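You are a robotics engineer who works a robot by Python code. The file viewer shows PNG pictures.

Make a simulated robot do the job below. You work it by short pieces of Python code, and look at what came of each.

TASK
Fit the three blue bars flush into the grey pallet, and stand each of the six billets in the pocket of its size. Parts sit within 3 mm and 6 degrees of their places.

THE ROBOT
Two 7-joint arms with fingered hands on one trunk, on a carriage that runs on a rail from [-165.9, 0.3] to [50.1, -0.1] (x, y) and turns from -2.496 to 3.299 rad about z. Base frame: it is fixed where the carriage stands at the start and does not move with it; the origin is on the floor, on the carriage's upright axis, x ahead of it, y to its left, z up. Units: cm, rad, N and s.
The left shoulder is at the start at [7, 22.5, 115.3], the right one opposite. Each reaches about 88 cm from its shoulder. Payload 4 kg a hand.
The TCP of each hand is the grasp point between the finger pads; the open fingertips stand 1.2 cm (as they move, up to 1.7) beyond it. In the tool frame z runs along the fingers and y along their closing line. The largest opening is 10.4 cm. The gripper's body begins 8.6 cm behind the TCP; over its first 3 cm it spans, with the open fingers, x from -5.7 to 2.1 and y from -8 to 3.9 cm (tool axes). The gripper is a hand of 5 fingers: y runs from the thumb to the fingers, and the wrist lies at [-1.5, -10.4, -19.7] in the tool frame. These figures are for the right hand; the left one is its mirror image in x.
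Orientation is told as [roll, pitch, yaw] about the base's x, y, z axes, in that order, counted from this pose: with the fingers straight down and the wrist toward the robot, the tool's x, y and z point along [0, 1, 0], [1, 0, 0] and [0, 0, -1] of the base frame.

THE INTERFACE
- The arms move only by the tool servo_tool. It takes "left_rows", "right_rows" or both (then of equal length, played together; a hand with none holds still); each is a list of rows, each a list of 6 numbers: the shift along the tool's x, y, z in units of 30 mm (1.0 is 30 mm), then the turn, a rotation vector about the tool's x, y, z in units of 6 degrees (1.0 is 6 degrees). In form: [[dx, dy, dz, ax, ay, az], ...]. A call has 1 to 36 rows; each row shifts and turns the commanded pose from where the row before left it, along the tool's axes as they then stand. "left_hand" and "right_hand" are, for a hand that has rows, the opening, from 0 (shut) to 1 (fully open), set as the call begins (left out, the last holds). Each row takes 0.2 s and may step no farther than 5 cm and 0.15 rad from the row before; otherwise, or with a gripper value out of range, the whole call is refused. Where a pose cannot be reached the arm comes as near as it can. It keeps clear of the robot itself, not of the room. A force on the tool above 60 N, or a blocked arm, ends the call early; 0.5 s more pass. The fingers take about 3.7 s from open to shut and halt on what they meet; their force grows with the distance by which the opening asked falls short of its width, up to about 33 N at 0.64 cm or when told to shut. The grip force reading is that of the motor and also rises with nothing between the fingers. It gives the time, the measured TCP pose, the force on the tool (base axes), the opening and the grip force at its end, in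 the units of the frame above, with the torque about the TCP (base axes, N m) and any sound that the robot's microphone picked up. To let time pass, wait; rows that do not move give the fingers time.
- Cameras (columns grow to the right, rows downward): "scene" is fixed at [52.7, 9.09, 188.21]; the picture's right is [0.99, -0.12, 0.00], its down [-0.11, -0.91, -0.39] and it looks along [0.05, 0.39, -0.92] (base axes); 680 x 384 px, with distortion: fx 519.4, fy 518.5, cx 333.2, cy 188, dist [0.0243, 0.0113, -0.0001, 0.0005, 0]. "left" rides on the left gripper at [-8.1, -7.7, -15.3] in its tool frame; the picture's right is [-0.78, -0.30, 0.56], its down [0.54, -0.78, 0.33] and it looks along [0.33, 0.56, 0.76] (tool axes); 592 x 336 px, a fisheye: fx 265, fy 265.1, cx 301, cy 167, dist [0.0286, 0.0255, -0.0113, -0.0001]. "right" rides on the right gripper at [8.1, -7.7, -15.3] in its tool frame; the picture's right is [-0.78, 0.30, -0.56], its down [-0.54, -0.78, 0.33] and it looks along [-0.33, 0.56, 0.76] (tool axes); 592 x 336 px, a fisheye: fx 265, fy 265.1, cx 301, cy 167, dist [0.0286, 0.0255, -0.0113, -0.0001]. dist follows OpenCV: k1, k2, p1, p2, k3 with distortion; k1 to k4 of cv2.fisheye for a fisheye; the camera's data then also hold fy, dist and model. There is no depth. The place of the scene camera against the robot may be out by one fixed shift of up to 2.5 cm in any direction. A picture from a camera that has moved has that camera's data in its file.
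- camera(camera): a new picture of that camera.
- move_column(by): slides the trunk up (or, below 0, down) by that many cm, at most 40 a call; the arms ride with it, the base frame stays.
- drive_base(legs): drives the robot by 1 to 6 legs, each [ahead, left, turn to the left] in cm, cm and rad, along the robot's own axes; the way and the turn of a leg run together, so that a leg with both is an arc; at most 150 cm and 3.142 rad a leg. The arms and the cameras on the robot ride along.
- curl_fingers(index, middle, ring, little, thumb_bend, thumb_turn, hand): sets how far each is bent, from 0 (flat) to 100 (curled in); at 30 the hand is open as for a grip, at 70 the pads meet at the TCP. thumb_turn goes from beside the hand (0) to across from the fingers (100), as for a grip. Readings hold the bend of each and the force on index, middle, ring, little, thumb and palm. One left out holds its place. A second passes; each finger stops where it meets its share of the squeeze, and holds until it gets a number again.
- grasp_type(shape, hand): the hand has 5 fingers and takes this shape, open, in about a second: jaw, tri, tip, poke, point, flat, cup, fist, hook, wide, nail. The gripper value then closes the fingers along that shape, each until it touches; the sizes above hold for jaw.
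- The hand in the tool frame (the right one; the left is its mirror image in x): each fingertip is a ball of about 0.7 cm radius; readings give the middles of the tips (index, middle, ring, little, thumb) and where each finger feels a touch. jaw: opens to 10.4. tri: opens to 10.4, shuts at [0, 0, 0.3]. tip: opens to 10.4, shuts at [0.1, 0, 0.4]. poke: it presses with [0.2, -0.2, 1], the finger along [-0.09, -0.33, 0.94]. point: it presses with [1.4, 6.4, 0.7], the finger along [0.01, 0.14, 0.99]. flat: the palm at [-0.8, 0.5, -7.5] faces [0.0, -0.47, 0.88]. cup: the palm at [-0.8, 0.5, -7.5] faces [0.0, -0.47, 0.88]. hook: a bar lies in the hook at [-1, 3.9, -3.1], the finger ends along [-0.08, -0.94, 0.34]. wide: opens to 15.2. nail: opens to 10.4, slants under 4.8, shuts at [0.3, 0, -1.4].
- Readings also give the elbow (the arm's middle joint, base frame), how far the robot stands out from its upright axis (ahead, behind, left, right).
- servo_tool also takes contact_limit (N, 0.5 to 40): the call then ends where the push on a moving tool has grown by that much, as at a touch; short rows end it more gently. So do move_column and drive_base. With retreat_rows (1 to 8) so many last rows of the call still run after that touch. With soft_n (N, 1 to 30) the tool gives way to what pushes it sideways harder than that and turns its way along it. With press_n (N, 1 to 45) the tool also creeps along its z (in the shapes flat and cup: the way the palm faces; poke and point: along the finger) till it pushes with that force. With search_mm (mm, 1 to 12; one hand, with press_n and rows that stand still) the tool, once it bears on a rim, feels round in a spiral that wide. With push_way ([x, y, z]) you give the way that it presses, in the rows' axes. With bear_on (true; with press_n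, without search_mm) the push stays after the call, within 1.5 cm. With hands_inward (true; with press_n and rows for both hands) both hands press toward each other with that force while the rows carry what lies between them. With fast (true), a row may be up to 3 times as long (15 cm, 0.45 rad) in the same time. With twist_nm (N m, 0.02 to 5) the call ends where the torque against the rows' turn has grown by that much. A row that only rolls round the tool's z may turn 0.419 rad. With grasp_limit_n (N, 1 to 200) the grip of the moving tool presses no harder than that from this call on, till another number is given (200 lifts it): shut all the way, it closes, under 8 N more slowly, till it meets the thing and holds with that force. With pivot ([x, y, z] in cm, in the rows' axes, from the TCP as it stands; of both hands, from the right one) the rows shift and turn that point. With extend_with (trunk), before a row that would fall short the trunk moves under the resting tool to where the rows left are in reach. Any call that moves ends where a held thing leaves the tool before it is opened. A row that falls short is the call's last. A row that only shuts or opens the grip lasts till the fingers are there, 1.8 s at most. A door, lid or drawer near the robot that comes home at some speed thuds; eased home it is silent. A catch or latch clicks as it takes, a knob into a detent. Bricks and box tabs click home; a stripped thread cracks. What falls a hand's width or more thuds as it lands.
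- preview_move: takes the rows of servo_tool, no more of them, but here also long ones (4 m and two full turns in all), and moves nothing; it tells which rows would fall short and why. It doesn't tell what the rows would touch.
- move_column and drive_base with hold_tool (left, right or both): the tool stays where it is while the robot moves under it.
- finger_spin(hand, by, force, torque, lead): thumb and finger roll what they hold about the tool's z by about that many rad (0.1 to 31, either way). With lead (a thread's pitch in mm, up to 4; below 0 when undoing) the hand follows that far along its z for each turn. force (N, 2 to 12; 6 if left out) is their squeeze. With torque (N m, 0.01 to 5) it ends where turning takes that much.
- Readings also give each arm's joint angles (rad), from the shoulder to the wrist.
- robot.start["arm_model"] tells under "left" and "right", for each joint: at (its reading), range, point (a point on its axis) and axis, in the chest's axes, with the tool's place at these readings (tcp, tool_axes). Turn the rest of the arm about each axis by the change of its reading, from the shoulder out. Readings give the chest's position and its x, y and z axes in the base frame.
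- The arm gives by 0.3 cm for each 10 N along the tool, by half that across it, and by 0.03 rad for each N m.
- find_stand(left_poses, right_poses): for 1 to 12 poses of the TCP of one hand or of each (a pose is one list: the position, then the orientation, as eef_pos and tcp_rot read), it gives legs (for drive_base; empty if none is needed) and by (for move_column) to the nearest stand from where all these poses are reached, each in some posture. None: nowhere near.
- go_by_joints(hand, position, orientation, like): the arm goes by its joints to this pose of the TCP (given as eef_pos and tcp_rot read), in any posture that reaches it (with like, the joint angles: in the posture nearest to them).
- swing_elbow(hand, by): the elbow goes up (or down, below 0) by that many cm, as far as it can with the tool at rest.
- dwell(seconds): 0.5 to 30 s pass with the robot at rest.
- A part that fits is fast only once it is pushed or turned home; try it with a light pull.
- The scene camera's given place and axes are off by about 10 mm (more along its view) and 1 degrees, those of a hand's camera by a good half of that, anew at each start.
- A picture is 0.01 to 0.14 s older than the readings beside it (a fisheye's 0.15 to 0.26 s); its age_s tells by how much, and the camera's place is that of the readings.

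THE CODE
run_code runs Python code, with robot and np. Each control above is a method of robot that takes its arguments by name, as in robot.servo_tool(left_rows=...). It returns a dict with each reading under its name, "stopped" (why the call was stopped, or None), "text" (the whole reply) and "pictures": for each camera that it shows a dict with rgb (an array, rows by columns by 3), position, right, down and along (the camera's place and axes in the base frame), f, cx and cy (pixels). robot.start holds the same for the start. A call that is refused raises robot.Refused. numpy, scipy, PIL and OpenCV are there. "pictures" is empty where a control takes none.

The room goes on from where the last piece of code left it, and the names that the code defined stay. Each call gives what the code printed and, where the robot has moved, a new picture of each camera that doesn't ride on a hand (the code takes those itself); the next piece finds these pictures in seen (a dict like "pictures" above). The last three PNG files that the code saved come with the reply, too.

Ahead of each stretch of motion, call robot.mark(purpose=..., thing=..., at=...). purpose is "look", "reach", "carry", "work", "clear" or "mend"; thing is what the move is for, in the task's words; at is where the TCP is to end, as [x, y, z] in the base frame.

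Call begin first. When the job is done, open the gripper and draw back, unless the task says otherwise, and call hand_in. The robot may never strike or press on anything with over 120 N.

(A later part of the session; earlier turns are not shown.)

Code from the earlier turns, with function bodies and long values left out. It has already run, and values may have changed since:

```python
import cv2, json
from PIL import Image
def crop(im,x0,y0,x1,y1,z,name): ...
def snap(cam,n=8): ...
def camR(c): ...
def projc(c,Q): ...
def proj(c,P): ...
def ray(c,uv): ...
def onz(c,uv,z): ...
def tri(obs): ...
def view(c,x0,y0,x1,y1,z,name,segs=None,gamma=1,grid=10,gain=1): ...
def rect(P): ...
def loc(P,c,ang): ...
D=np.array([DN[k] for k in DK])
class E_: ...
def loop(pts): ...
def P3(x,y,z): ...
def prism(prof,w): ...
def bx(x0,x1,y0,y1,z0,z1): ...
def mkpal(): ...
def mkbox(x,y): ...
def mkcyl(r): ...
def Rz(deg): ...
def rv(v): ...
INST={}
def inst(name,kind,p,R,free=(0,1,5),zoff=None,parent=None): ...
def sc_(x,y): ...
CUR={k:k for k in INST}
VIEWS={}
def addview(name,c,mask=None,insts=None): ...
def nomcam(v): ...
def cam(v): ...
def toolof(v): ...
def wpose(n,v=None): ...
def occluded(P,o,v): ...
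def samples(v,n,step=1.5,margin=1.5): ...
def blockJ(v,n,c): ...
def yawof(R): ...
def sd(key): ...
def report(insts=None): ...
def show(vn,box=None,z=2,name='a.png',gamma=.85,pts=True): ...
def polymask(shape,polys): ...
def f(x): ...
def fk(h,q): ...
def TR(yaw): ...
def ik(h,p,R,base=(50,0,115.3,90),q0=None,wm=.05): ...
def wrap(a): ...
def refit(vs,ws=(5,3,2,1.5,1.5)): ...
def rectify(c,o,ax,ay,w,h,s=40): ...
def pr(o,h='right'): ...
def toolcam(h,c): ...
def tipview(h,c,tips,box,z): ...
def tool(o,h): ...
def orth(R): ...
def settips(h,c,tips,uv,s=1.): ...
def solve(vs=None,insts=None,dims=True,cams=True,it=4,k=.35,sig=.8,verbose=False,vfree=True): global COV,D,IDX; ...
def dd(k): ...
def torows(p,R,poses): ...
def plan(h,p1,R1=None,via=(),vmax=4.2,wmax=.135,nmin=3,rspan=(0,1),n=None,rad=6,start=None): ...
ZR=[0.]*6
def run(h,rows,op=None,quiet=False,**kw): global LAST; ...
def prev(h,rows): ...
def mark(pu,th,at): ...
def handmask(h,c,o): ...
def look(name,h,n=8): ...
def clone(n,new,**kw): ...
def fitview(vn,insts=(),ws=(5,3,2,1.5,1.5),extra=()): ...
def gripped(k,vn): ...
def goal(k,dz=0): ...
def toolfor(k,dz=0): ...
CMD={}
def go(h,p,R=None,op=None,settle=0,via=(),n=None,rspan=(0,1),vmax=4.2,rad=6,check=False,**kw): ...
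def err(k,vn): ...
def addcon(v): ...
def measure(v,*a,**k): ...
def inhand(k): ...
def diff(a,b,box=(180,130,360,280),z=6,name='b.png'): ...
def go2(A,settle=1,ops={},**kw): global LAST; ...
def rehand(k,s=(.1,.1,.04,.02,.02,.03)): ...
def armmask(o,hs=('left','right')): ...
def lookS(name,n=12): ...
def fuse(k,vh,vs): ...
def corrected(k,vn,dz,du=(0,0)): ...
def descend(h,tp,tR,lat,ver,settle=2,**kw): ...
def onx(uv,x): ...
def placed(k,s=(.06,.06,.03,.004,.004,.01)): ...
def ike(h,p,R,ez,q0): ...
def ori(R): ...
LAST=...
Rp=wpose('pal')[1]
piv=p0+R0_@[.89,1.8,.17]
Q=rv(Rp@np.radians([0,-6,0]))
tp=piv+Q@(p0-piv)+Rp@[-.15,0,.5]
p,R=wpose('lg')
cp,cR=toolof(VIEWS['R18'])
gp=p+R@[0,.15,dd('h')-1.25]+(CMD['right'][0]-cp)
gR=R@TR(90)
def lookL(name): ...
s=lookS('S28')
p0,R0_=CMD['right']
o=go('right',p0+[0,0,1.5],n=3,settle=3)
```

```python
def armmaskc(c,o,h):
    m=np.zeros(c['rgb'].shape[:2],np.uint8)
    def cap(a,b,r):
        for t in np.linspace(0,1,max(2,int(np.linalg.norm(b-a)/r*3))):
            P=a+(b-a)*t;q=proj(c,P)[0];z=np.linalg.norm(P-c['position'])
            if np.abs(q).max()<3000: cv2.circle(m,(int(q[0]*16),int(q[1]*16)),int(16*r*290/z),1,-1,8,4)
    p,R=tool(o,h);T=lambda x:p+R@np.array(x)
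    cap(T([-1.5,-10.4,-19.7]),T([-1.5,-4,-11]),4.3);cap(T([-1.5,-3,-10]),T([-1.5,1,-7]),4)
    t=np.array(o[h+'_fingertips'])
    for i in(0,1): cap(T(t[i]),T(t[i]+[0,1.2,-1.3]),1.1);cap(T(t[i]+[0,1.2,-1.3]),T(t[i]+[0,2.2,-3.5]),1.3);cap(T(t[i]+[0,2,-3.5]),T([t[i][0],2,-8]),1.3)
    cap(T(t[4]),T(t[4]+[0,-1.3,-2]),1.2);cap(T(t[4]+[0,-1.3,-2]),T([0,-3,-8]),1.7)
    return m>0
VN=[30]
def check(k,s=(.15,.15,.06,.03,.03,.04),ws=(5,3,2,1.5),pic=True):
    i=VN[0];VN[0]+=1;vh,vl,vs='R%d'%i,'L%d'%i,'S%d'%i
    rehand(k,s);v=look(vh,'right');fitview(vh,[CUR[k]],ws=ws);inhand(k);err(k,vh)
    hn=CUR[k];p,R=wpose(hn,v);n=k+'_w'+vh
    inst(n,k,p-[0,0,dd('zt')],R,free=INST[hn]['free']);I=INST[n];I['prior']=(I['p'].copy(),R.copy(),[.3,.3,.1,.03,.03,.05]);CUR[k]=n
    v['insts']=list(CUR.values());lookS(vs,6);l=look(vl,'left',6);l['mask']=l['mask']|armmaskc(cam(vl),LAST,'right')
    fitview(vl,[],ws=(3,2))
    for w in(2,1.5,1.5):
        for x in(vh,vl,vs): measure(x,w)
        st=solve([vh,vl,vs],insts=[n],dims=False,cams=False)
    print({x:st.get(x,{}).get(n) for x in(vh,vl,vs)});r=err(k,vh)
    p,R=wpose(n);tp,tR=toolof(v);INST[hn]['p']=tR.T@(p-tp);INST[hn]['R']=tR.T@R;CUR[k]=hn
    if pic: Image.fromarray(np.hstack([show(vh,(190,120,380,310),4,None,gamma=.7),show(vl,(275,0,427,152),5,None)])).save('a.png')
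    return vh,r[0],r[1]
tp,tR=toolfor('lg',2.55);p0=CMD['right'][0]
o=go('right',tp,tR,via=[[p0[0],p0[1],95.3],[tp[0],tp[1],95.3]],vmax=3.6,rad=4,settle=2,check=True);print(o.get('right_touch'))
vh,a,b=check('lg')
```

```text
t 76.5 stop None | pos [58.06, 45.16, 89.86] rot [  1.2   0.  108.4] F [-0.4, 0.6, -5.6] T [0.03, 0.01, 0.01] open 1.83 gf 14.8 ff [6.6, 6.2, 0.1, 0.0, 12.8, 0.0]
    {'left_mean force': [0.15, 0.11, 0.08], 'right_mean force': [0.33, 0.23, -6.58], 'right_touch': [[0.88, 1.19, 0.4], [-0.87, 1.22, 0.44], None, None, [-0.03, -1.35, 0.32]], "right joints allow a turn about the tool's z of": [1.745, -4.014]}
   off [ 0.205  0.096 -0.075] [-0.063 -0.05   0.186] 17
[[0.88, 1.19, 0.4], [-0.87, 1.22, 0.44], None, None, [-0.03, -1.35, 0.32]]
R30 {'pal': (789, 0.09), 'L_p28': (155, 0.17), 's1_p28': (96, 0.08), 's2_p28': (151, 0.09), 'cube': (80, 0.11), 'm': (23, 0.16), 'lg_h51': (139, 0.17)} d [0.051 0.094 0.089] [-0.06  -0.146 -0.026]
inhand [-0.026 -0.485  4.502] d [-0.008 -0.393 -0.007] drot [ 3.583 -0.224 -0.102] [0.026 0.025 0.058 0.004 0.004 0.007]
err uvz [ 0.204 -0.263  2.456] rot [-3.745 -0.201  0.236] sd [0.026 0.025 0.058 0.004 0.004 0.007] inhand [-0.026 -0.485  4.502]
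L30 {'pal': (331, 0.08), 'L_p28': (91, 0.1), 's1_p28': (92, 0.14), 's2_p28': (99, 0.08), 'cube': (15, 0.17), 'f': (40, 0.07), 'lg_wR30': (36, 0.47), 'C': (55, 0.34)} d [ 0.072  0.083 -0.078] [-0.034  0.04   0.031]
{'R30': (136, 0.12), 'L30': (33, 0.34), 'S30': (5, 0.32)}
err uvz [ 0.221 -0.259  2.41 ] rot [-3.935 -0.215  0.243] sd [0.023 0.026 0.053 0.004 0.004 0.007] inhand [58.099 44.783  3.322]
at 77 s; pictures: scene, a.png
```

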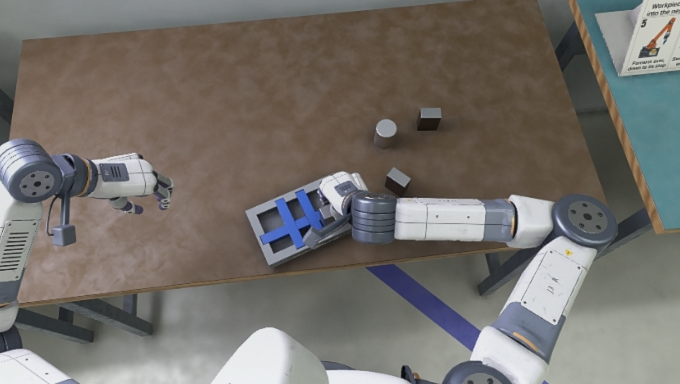

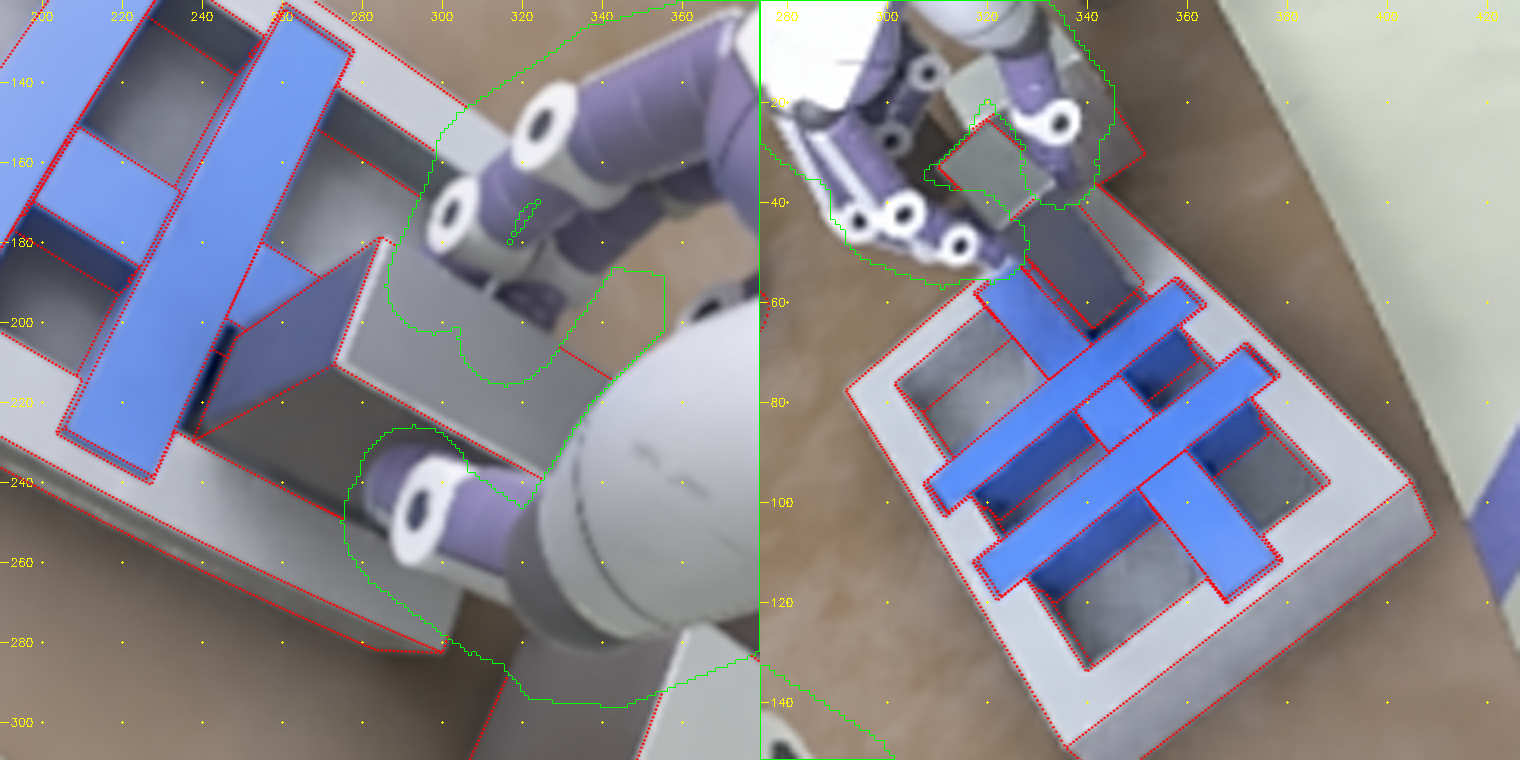

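```python
tp,tR=corrected('lg',vh,2.2,(0,.04))
o=descend('right',tp,tR,[.5,1],[.5,1],settle=1)
vh,a,b=check('lg')
```

```text
t 77.2 stop None | pos [57.79, 45.1, 89.79] rot [  1.49  -3.72 107.83] F [0.2, -0.4, -5.7] T [0.0, 0.0, -0.03] open 1.83 gf 14.9 ff [6.6, 6.1, 0.0, 0.0, 13.0, 0.0]
    {'right_touch': [[0.9, 1.19, 0.43], [-0.92, 1.19, 0.4], None, None, [-0.05, -1.34, 0.29]], "right joints allow a turn about the tool's z of": [1.745, -4.189]}
R31 {'pal': (782, 0.36), 'L_p28': (158, 0.11), 's1_p28': (106, 0.19), 's2_p28': (111, 0.07), 'cube': (89, 0.46), 'm': (16, 0.5), 'lg_h53': (151, 0.21)} d [ 0.114  0.023 -0.031] [-0.377 -0.238 -0.54 ]
inhand [ 0.228 -0.604  4.553] d [ 0.273 -0.123  0.004] drot [ 1.004  2.488 -0.428] [0.021 0.022 0.057 0.003 0.004 0.007]
err uvz [-0.178 -0.235  2.22 ] rot [-1.862  2.344  0.527] sd [0.021 0.022 0.057 0.003 0.004 0.007] inhand [ 0.228 -0.604  4.553]
L31 {'pal': (330, 0.09), 'L_p28': (93, 0.11), 's1_p28': (88, 0.15), 's2_p28': (102, 0.1), 'cube': (12, 0.25), 'f': (40, 0.1), 'lg_wR31': (29, 0.84), 'C': (56, 0.31)} d [ 0.075  0.138 -0.084] [-0.056  0.02   0.036]
{'R31': (149, 0.17), 'L31': (27, 0.55), 'S31': (12, 0.49)}
err uvz [-0.167 -0.201  2.121] rot [-2.014  2.557  0.745] sd [0.018 0.027 0.058 0.004 0.004 0.007] inhand [57.712 44.714  3.033]
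at 77 s; pictures: scene, a.png
```

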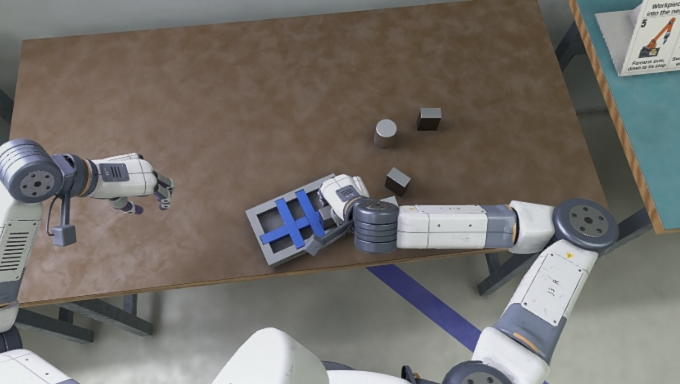

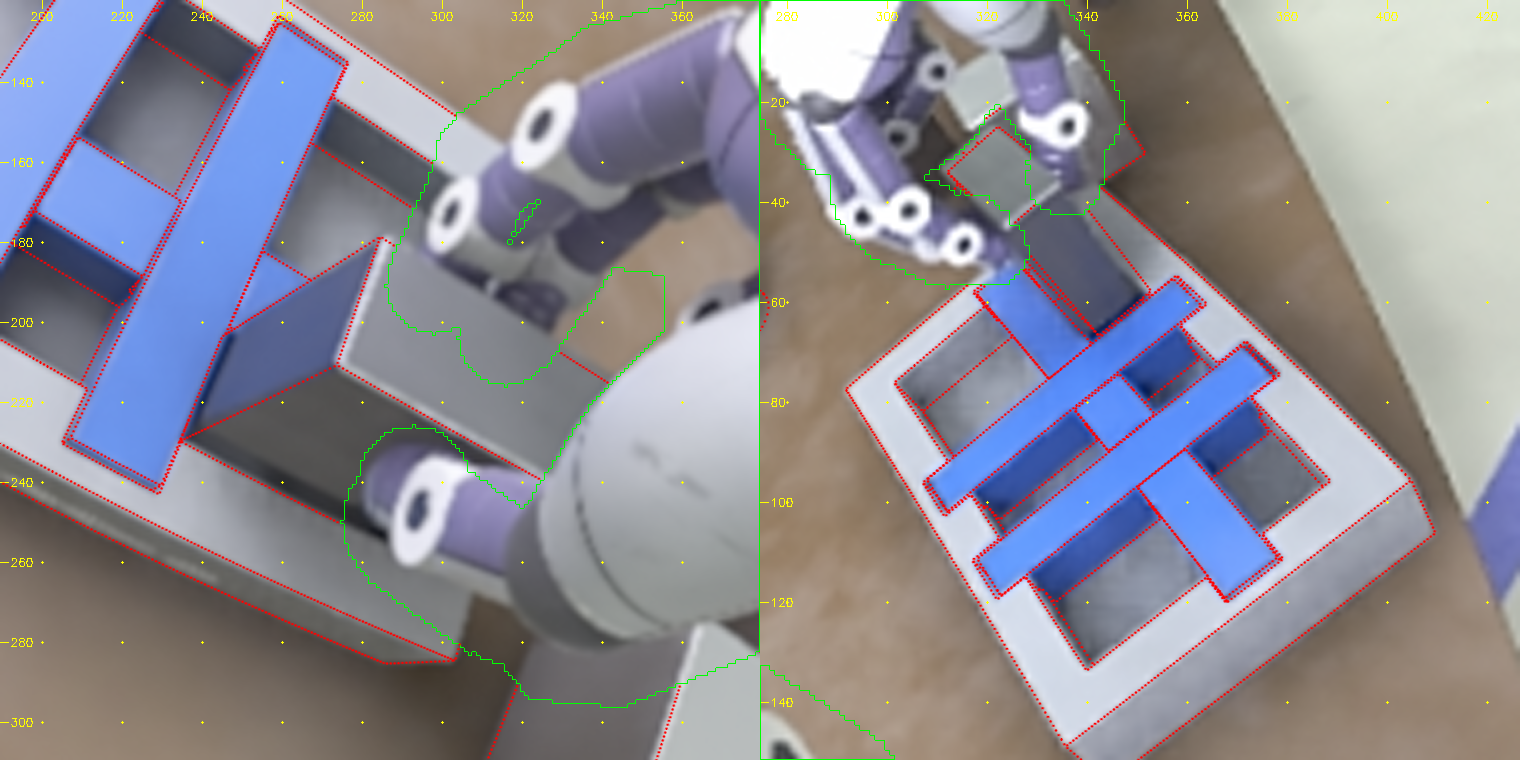

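```python
for x in('R31','L31','S31'): VIEWS[x]['obs']={};VIEWS[x]['skip']=tuple(VIEWS[x]['insts'])
o=run('right',[ZR])
vh,a,b=check('lg');diff(vh,'R31',(200,130,380,300));diff('R31','R30',(200,130,380,300),name='c.png')
```

```text
t 77.5 stop None | pos [57.79, 45.1, 89.77] rot [  1.32  -3.61 107.77] F [0.4, 0.5, -6.9] T [0.02, -0.02, -0.01] open 1.83 gf 15.1 ff [6.6, 6.1, 0.0, 0.0, 13.0, 0.0]
    {'left_mean force': [0.03, -0.54, -0.29], 'right_mean force': [-0.41, 0.77, -5.9], 'right_touch': [[0.88, 1.22, 0.39], [-0.88, 1.2, 0.36], None, None, [-0.05, -1.32, 0.3]], "right joints allow a turn about the tool's z of": [1.745, -4.189]}
R32 {'pal': (806, 0.09), 'L_p28': (154, 0.18), 's1_p28': (98, 0.11), 's2_p28': (111, 0.09), 'cube': (100, 0.12), 'm': (13, 0.29), 'lg_h55': (129, 0.22)} d [ 0.039  0.016 -0.052] [ 0.027 -0.089 -0.046]
inhand [ 0.079 -0.369  4.636] d [-0.136  0.208 -0.016] drot [-1.966 -1.228  0.588] [0.024 0.061 0.058 0.009 0.004 0.008]
err uvz [-0.171  0.128  2.142] rot [ 0.393  1.606 -0.103] sd [0.024 0.061 0.058 0.009 0.004 0.008] inhand [ 0.079 -0.369  4.636]
L32 {'pal': (332, 0.09), 'L_p28': (97, 0.15), 's1_p28': (100, 0.16), 's2_p28': (99, 0.13), 'cube': (12, 0.18), 'f': (40, 0.09), 'lg_wR32': (45, 0.61), 'C': (57, 0.36)} d [ 0.073  0.129 -0.084] [-0.051  0.029  0.026]
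{'R32': (129, 0.23), 'L32': (41, 0.43), 'S32': (10, 0.14)}
err uvz [-0.142  0.243  2.093] rot [ 1.235  1.51  -0.332] sd [0.02  0.054 0.051 0.008 0.004 0.007] inhand [57.595 45.144  3.005]
at 78 s; pictures: scene, a.png, b.png, c.png
```

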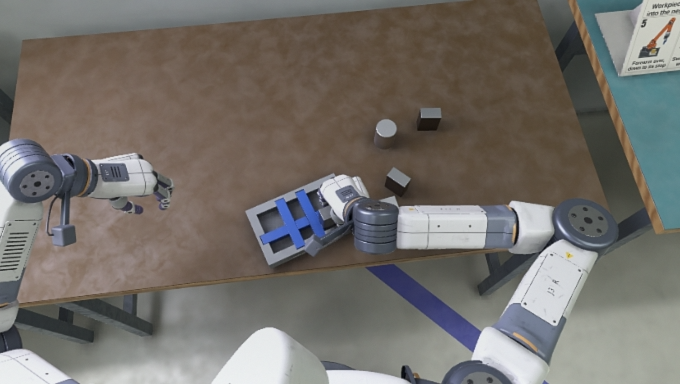

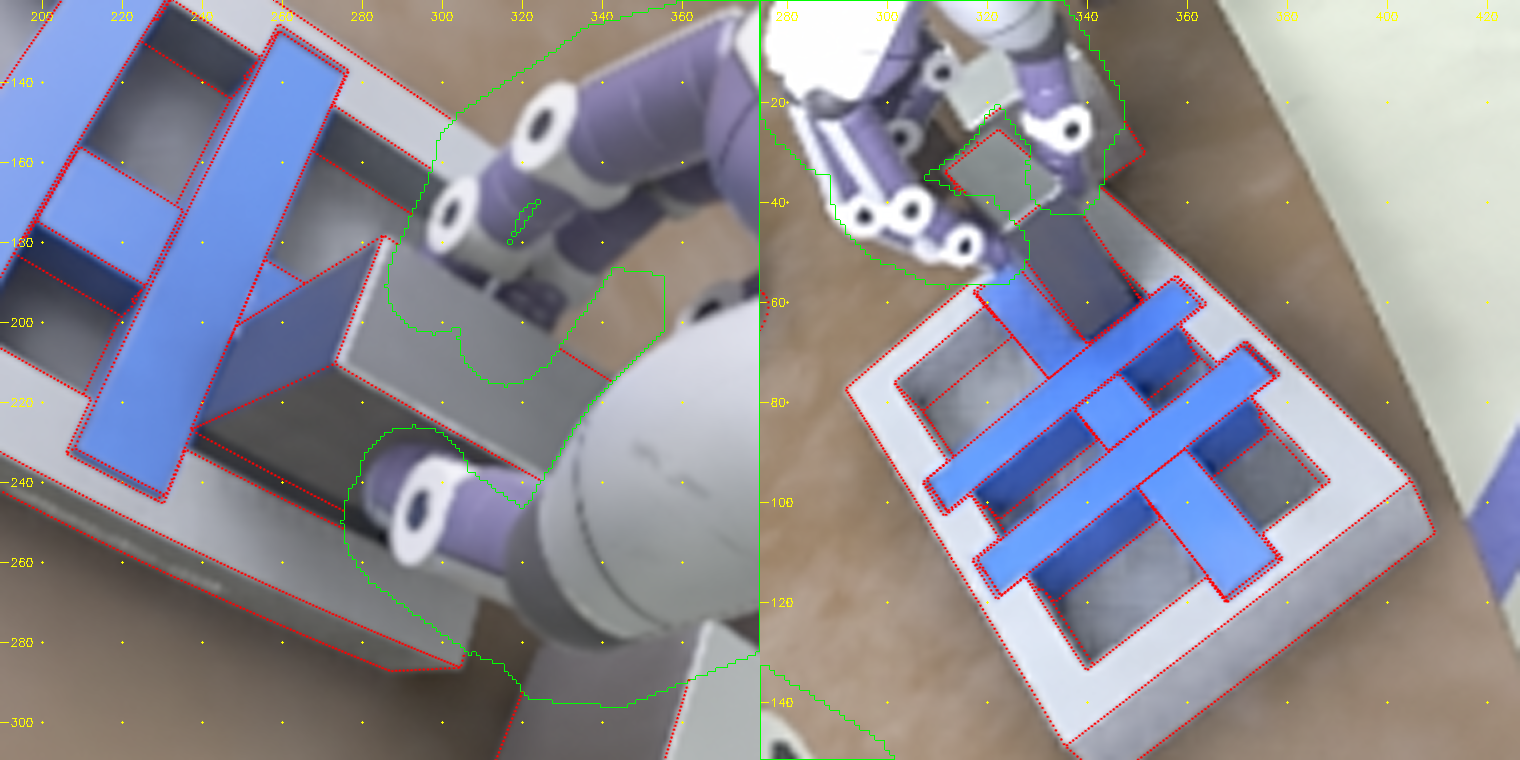

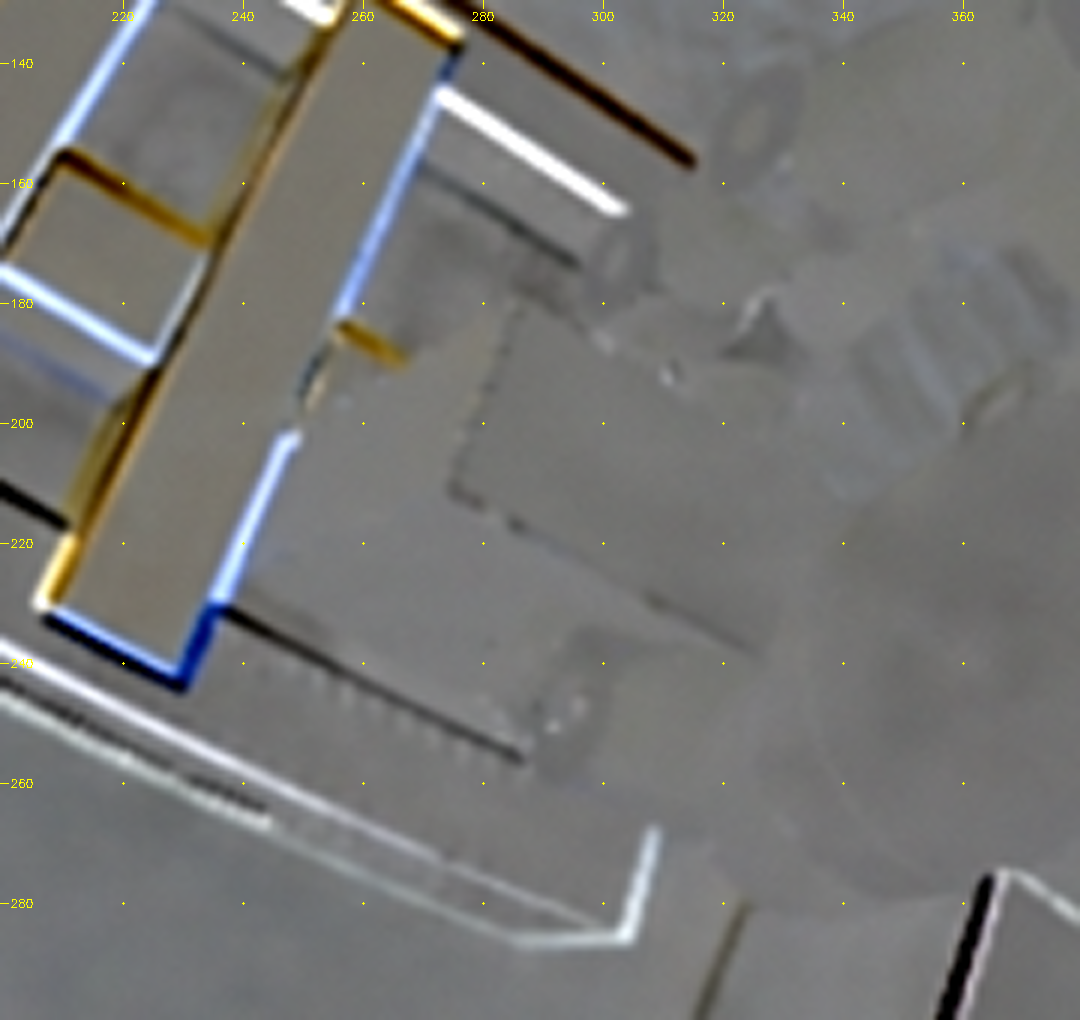

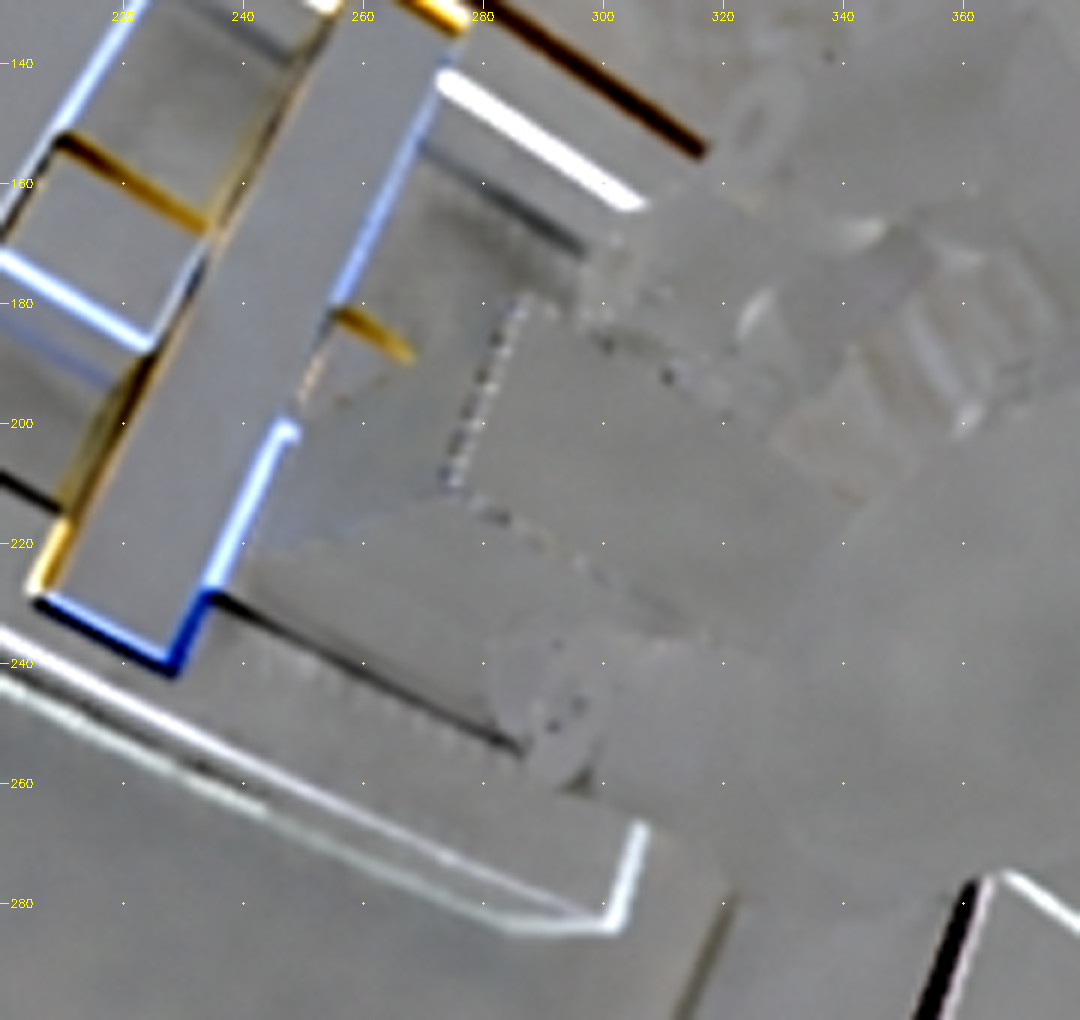

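```python
def dropobs(pref):
    for v in VIEWS.values():
        for n in list(v['obs']):
            if n.startswith(pref): del v['obs'][n]
dropobs('lg_w')
def topshift(k,v0,v1):
    # shift of the held billet's top edges between two pictures, in px
    out=[]
    for vn in(v0,v1):
        v=dict(VIEWS[vn]);v['obs']={};v['insts']=[CUR[k]];v['mask']=VIEWS[v0]['mask'];v['skip']=();measure(v,2.5);ob=v['obs'][CUR[k]];r=blockJ(v,CUR[k],cam(v))[0]
        z=(ob['A']@D)[:,2];grp=ob['ei']//8 if k in('C','c') else ob['ei']
        out.append({int(g):np.median(r[(grp==g)&(z>3.5)]) for g in set(grp[z>3.5])})
    d={g:round(float(out[1][g]-out[0][g]),2) for g in out[0] if g in out[1]};print('edge shifts px',d);return d
CUR['lg']='lg_h50'
topshift('lg','R29','R32');diff('R32','R29',(200,130,380,300))
def check(k,vref,vh=None):
    if vh is None:
        i=VN[0];VN[0]+=1;vh='R%d'%i;look(vh,'right');l=look('L%d'%i,'left',6);l['mask']=l['mask']|armmaskc(cam(l),LAST,'right')
    v=VIEWS[vh];l=VIEWS['L'+vh[1:]]
    for x in(v,l): x['insts']=list(CUR.values());x['skip']=(CUR[k],)
    fitview(vh,[],ws=(4,2.5,1.5,1.5));l['tools']={'right':toolof(v)};fitview('L'+vh[1:],[],ws=(2.5,1.5))
    topshift(k,vref,vh);a,b=err(k,vh)
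    Image.fromarray(np.hstack([show(vh,(200,130,360,290),5,None,gamma=.7),show('L'+vh[1:],(275,0,435,160),5,None)])).save('a.png')
    return vh,a,b
vh,a,b=check('lg','R29','R32')
```

```text
edge shifts px {2: 0.01, 3: 0.34, 6: -0.16, 7: 0.06, 11: 0.02}
R32 {'pal': (806, 0.09), 'L_p28': (154, 0.18), 's1_p28': (99, 0.11), 's2_p28': (111, 0.09), 'cube': (100, 0.12), 'm': (13, 0.29)} d [ 0.039  0.016 -0.052] [ 0.027 -0.089 -0.046]
L32 {'pal': (331, 0.09), 'L_p28': (93, 0.12), 's1_p28': (90, 0.16), 's2_p28': (99, 0.14), 'cube': (12, 0.18), 'f': (40, 0.09), 'C': (52, 0.29)} d [ 0.071  0.129 -0.077] [-0.053  0.032  0.023]
edge shifts px {2: 0.01, 3: 0.34, 6: -0.16, 7: 0.06, 11: 0.02}
err uvz [-0.067  0.395  2.283] rot [ 3.378  0.35  -0.446] sd None inhand [-0.018 -0.092  4.509]
at 78 s; pictures: b.png, a.png
```

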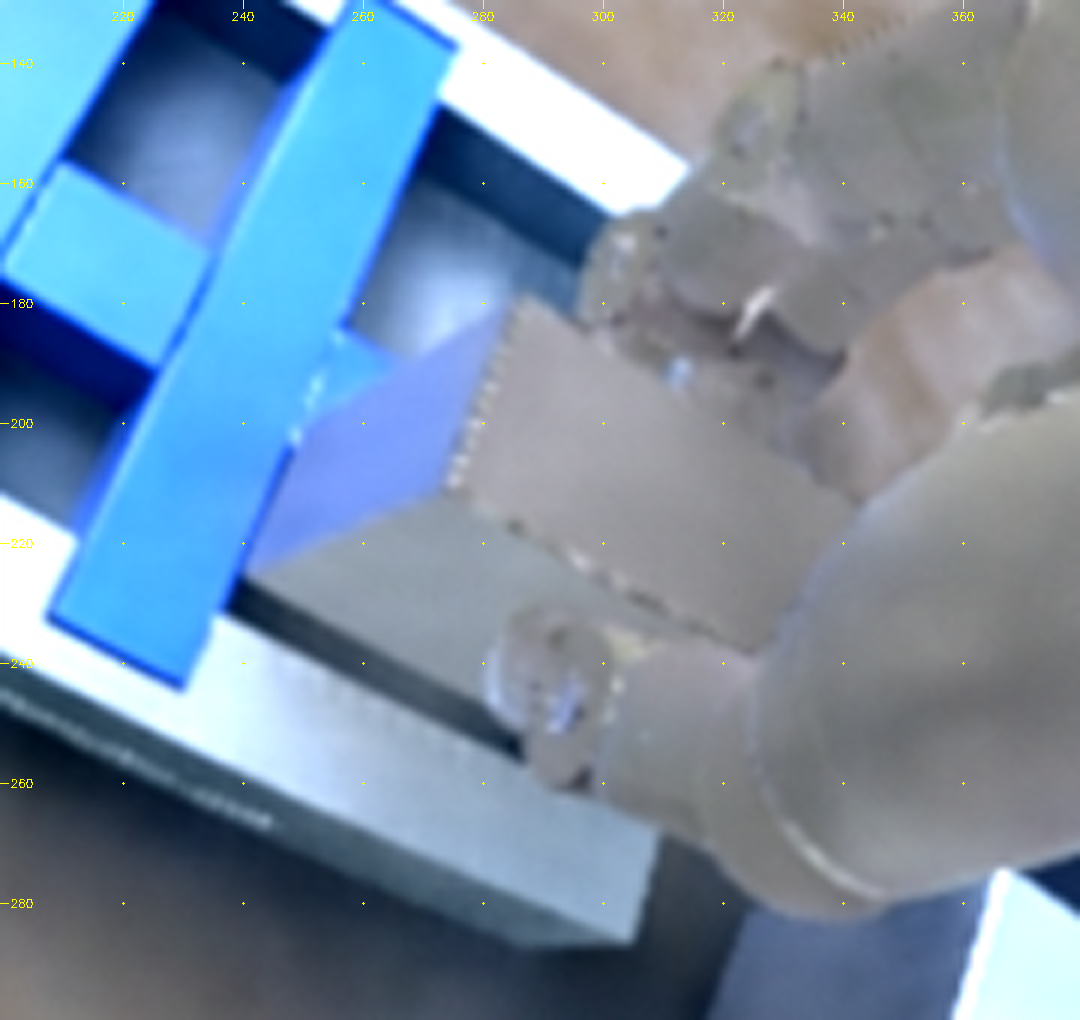

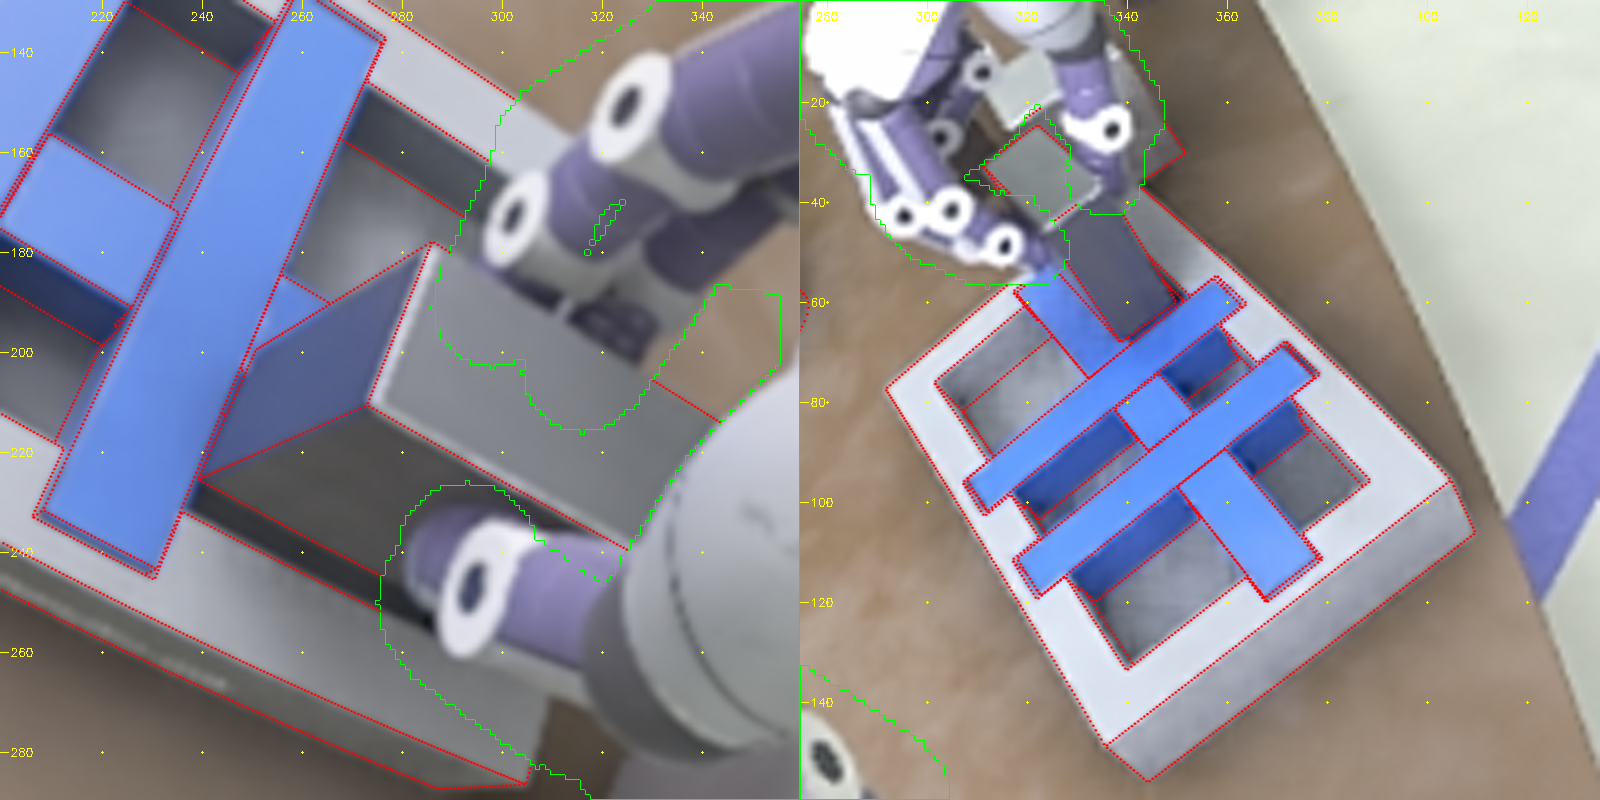

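```python
tp,tR=corrected('lg',vh,1.5,(0,-.02))
o=descend('right',tp,tR,[.5,1,1,1,1],[0,0,.1,.5,1],settle=2,contact_limit=3.5)
vh,a,b=check('lg','R29')
```

```text
t 79.1 stop None | pos [58.0, 45.22, 88.68] rot [  0.92  -0.52 108.4 ] F [0.6, 0.4, -6.5] T [0.0, 0.01, 0.0] open 1.78 gf 15.0 ff [7.1, 6.2, 0.1, 0.0, 13.1, 0.1]
    {'left_mean force': [0.15, -0.05, -0.05], 'right_mean force': [0.11, 0.05, -6.18], 'right_touch': [[0.82, 1.16, 0.45], [-0.87, 1.2, 0.36], None, None, [0.04, -1.31, 0.39]], "right joints allow a turn about the tool's z of": [1.745, -4.014]}
R33 {'pal': (821, 0.1), 'L_p28': (149, 0.17), 's1_p28': (129, 0.11), 's2_p28': (116, 0.09), 'cube': (96, 0.12), 'm': (8, 0.19)} d [-0.005 -0.082 -0.012] [-0.011 -0.181 -0.018]
L33 {'pal': (321, 0.09), 'L_p28': (91, 0.11), 's1_p28': (99, 0.13), 's2_p28': (99, 0.11), 'cube': (7, 0.13), 'f': (40, 0.1), 'C': (53, 0.29)} d [ 0.072  0.126 -0.075] [-0.057  0.032  0.022]
edge shifts px {2: -0.41, 3: 0.42, 6: -0.2, 7: 0.31, 11: -1.29}
err uvz [0.092 0.044 1.363] rot [ 0.261 -0.208  0.093] sd None inhand [-0.018 -0.092  4.509]
at 79 s; pictures: scene, a.png
```

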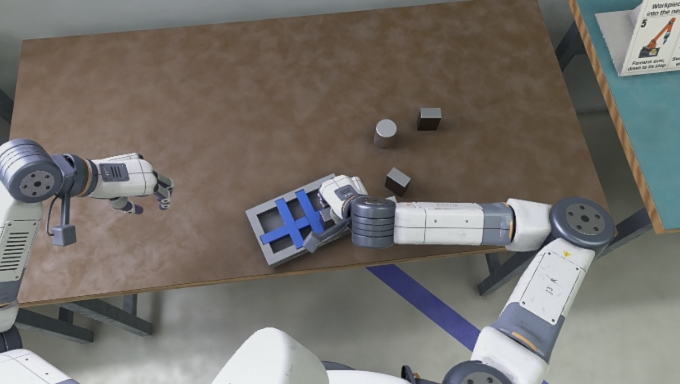

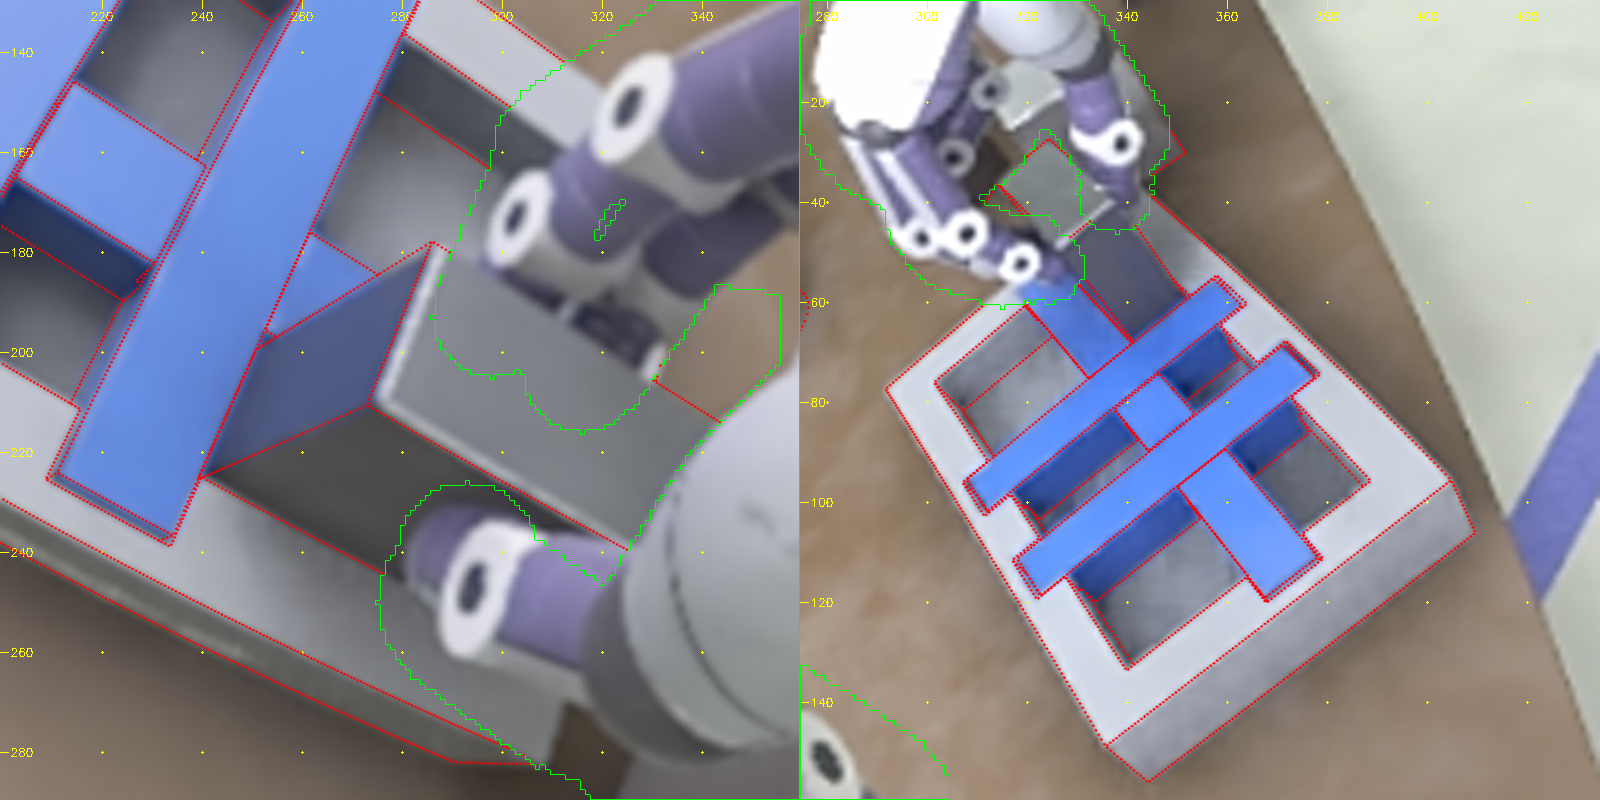

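```python
def setdown(k,vh,name,op):
    tp,tR=corrected(k,vh,-.12);p0,R0_=CMD['right'];tp[:2]=p0[:2]+.6*(tp[:2]-p0[:2])
    o=descend('right',tp,R0_,[.3,.7,1,1,1],[.25,.55,.8,.93,1],settle=2,contact_limit=10)
    return o
def release(k,name,op):
    mark('clear',name,LAST['right_eef_pos'])
    o=run('right',[ZR],op=op);placed(k,(.12,.12,.06,.01,.01,.05))
    if CMD['right'] is None: CMD['right']=tool(o,'right')
    return o
o=setdown('lg',vh,'long flat billet',4.0)
if o['right_contact_force'][2]>-3:
    release('lg','long flat billet',3.8);p0=CMD['right'][0]
    p,R=wpose('cube');gp=p+R@[0,0,dd('h')-1.3];gR=R@TR(0)
    mark('reach','big block billet',gp)
    o=go('right',gp+[-.15,-.1,3.2],gR,via=[p0+[0,0,5.5],gp+[0,0,6.3]],op=7.0,rad=3,settle=2,check=True)
    look('R34','right');fitview('R34',[CUR['lg']],ws=(4,2.5,1.5));err('lg','R34');print(R.T@(toolof(VIEWS['R34'])[0]-p),o['right_fingertips'])
    show('R34',(60,40,400,336),3.5,'a.png')
VN[0]=35
```

```text
t 80.7 stop None | pos [57.81, 44.92, 87.57] rot [  1.03  -0.69 108.46] F [-0.7, -1.4, -0.4] T [-0.03, -0.03, -0.04] open 1.85 gf 15.1 ff [7.5, 7.1, 0.0, 0.0, 14.9, 0.0]
    {'left_mean force': [-0.23, -0.5, -0.33], 'right_mean force': [-0.3, -0.19, -2.17], 'right_touch': [[0.69, 1.24, 0.43], [-0.86, 1.21, 0.39], None, None, [0.05, -1.32, 0.37]], "right joints allow a turn about the tool's z of": [1.745, -4.014]}
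t 83.0 stop None | pos [57.81, 44.92, 87.6] rot [  0.92  -0.46 108.4 ] F [0.3, -0.5, 0.2] T [0.01, -0.04, 0.01] open 3.7 gf 0.1 ff [0.0, 0.1, 0.1, 0.0, 0.1, 0.0]
    {'left_mean force': [-0.16, 0.07, -0.33], 'right_mean force': [-0.1, -0.01, -0.68], "right joints allow a turn about the tool's z of": [1.745, -4.014]}
t 84.9 stop None | pos [69.07, 44.78, 89.63] rot [-0.06  0.06 99.75] F [-0.4, -0.5, 0.3] T [-0.01, 0.0, -0.01] open 7.09 gf 0.0 ff [0.1, 0.0, 0.0, 0.0, 0.1, 0.0]
    {'left_mean force': [0.24, -0.27, -0.49], 'right_mean force': [0.49, 0.02, 0.18], "right joints allow a turn about the tool's z of": [1.745, -4.014]}
   off [ 0.226  0.156 -0.08 ] [-0.047 -0.066 -0.037] 7
R34 {'pal': (848, 0.11), 'L_p28': (134, 0.24), 's1_p28': (92, 0.21), 's2_p28': (124, 0.21), 'cube': (189, 0.2), 'm': (26, 0.13), 'lg_placed': (153, 0.08), 'C': (50, 0.19), 'c': (45, 0.16)} d [ 0.128 -0.091  0.217] [ 0.037 -0.023 -0.298]
err uvz [-0.002  0.096 -0.011] rot [-0.334  0.095  0.046] sd [0.046 0.042 0.037 0.006 0.008 0.006] inhand [57.774 45.049  0.901]
[0.077 0.033 7.757] [[0.92, 4.18, 0.49], [-0.91, 4.19, 0.4], [-2.45, -0.69, -5.71], [-3.64, -0.8, -6.21], [-0.05, -4.26, 0.26]]
at 85 s; pictures: scene, a.png
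```

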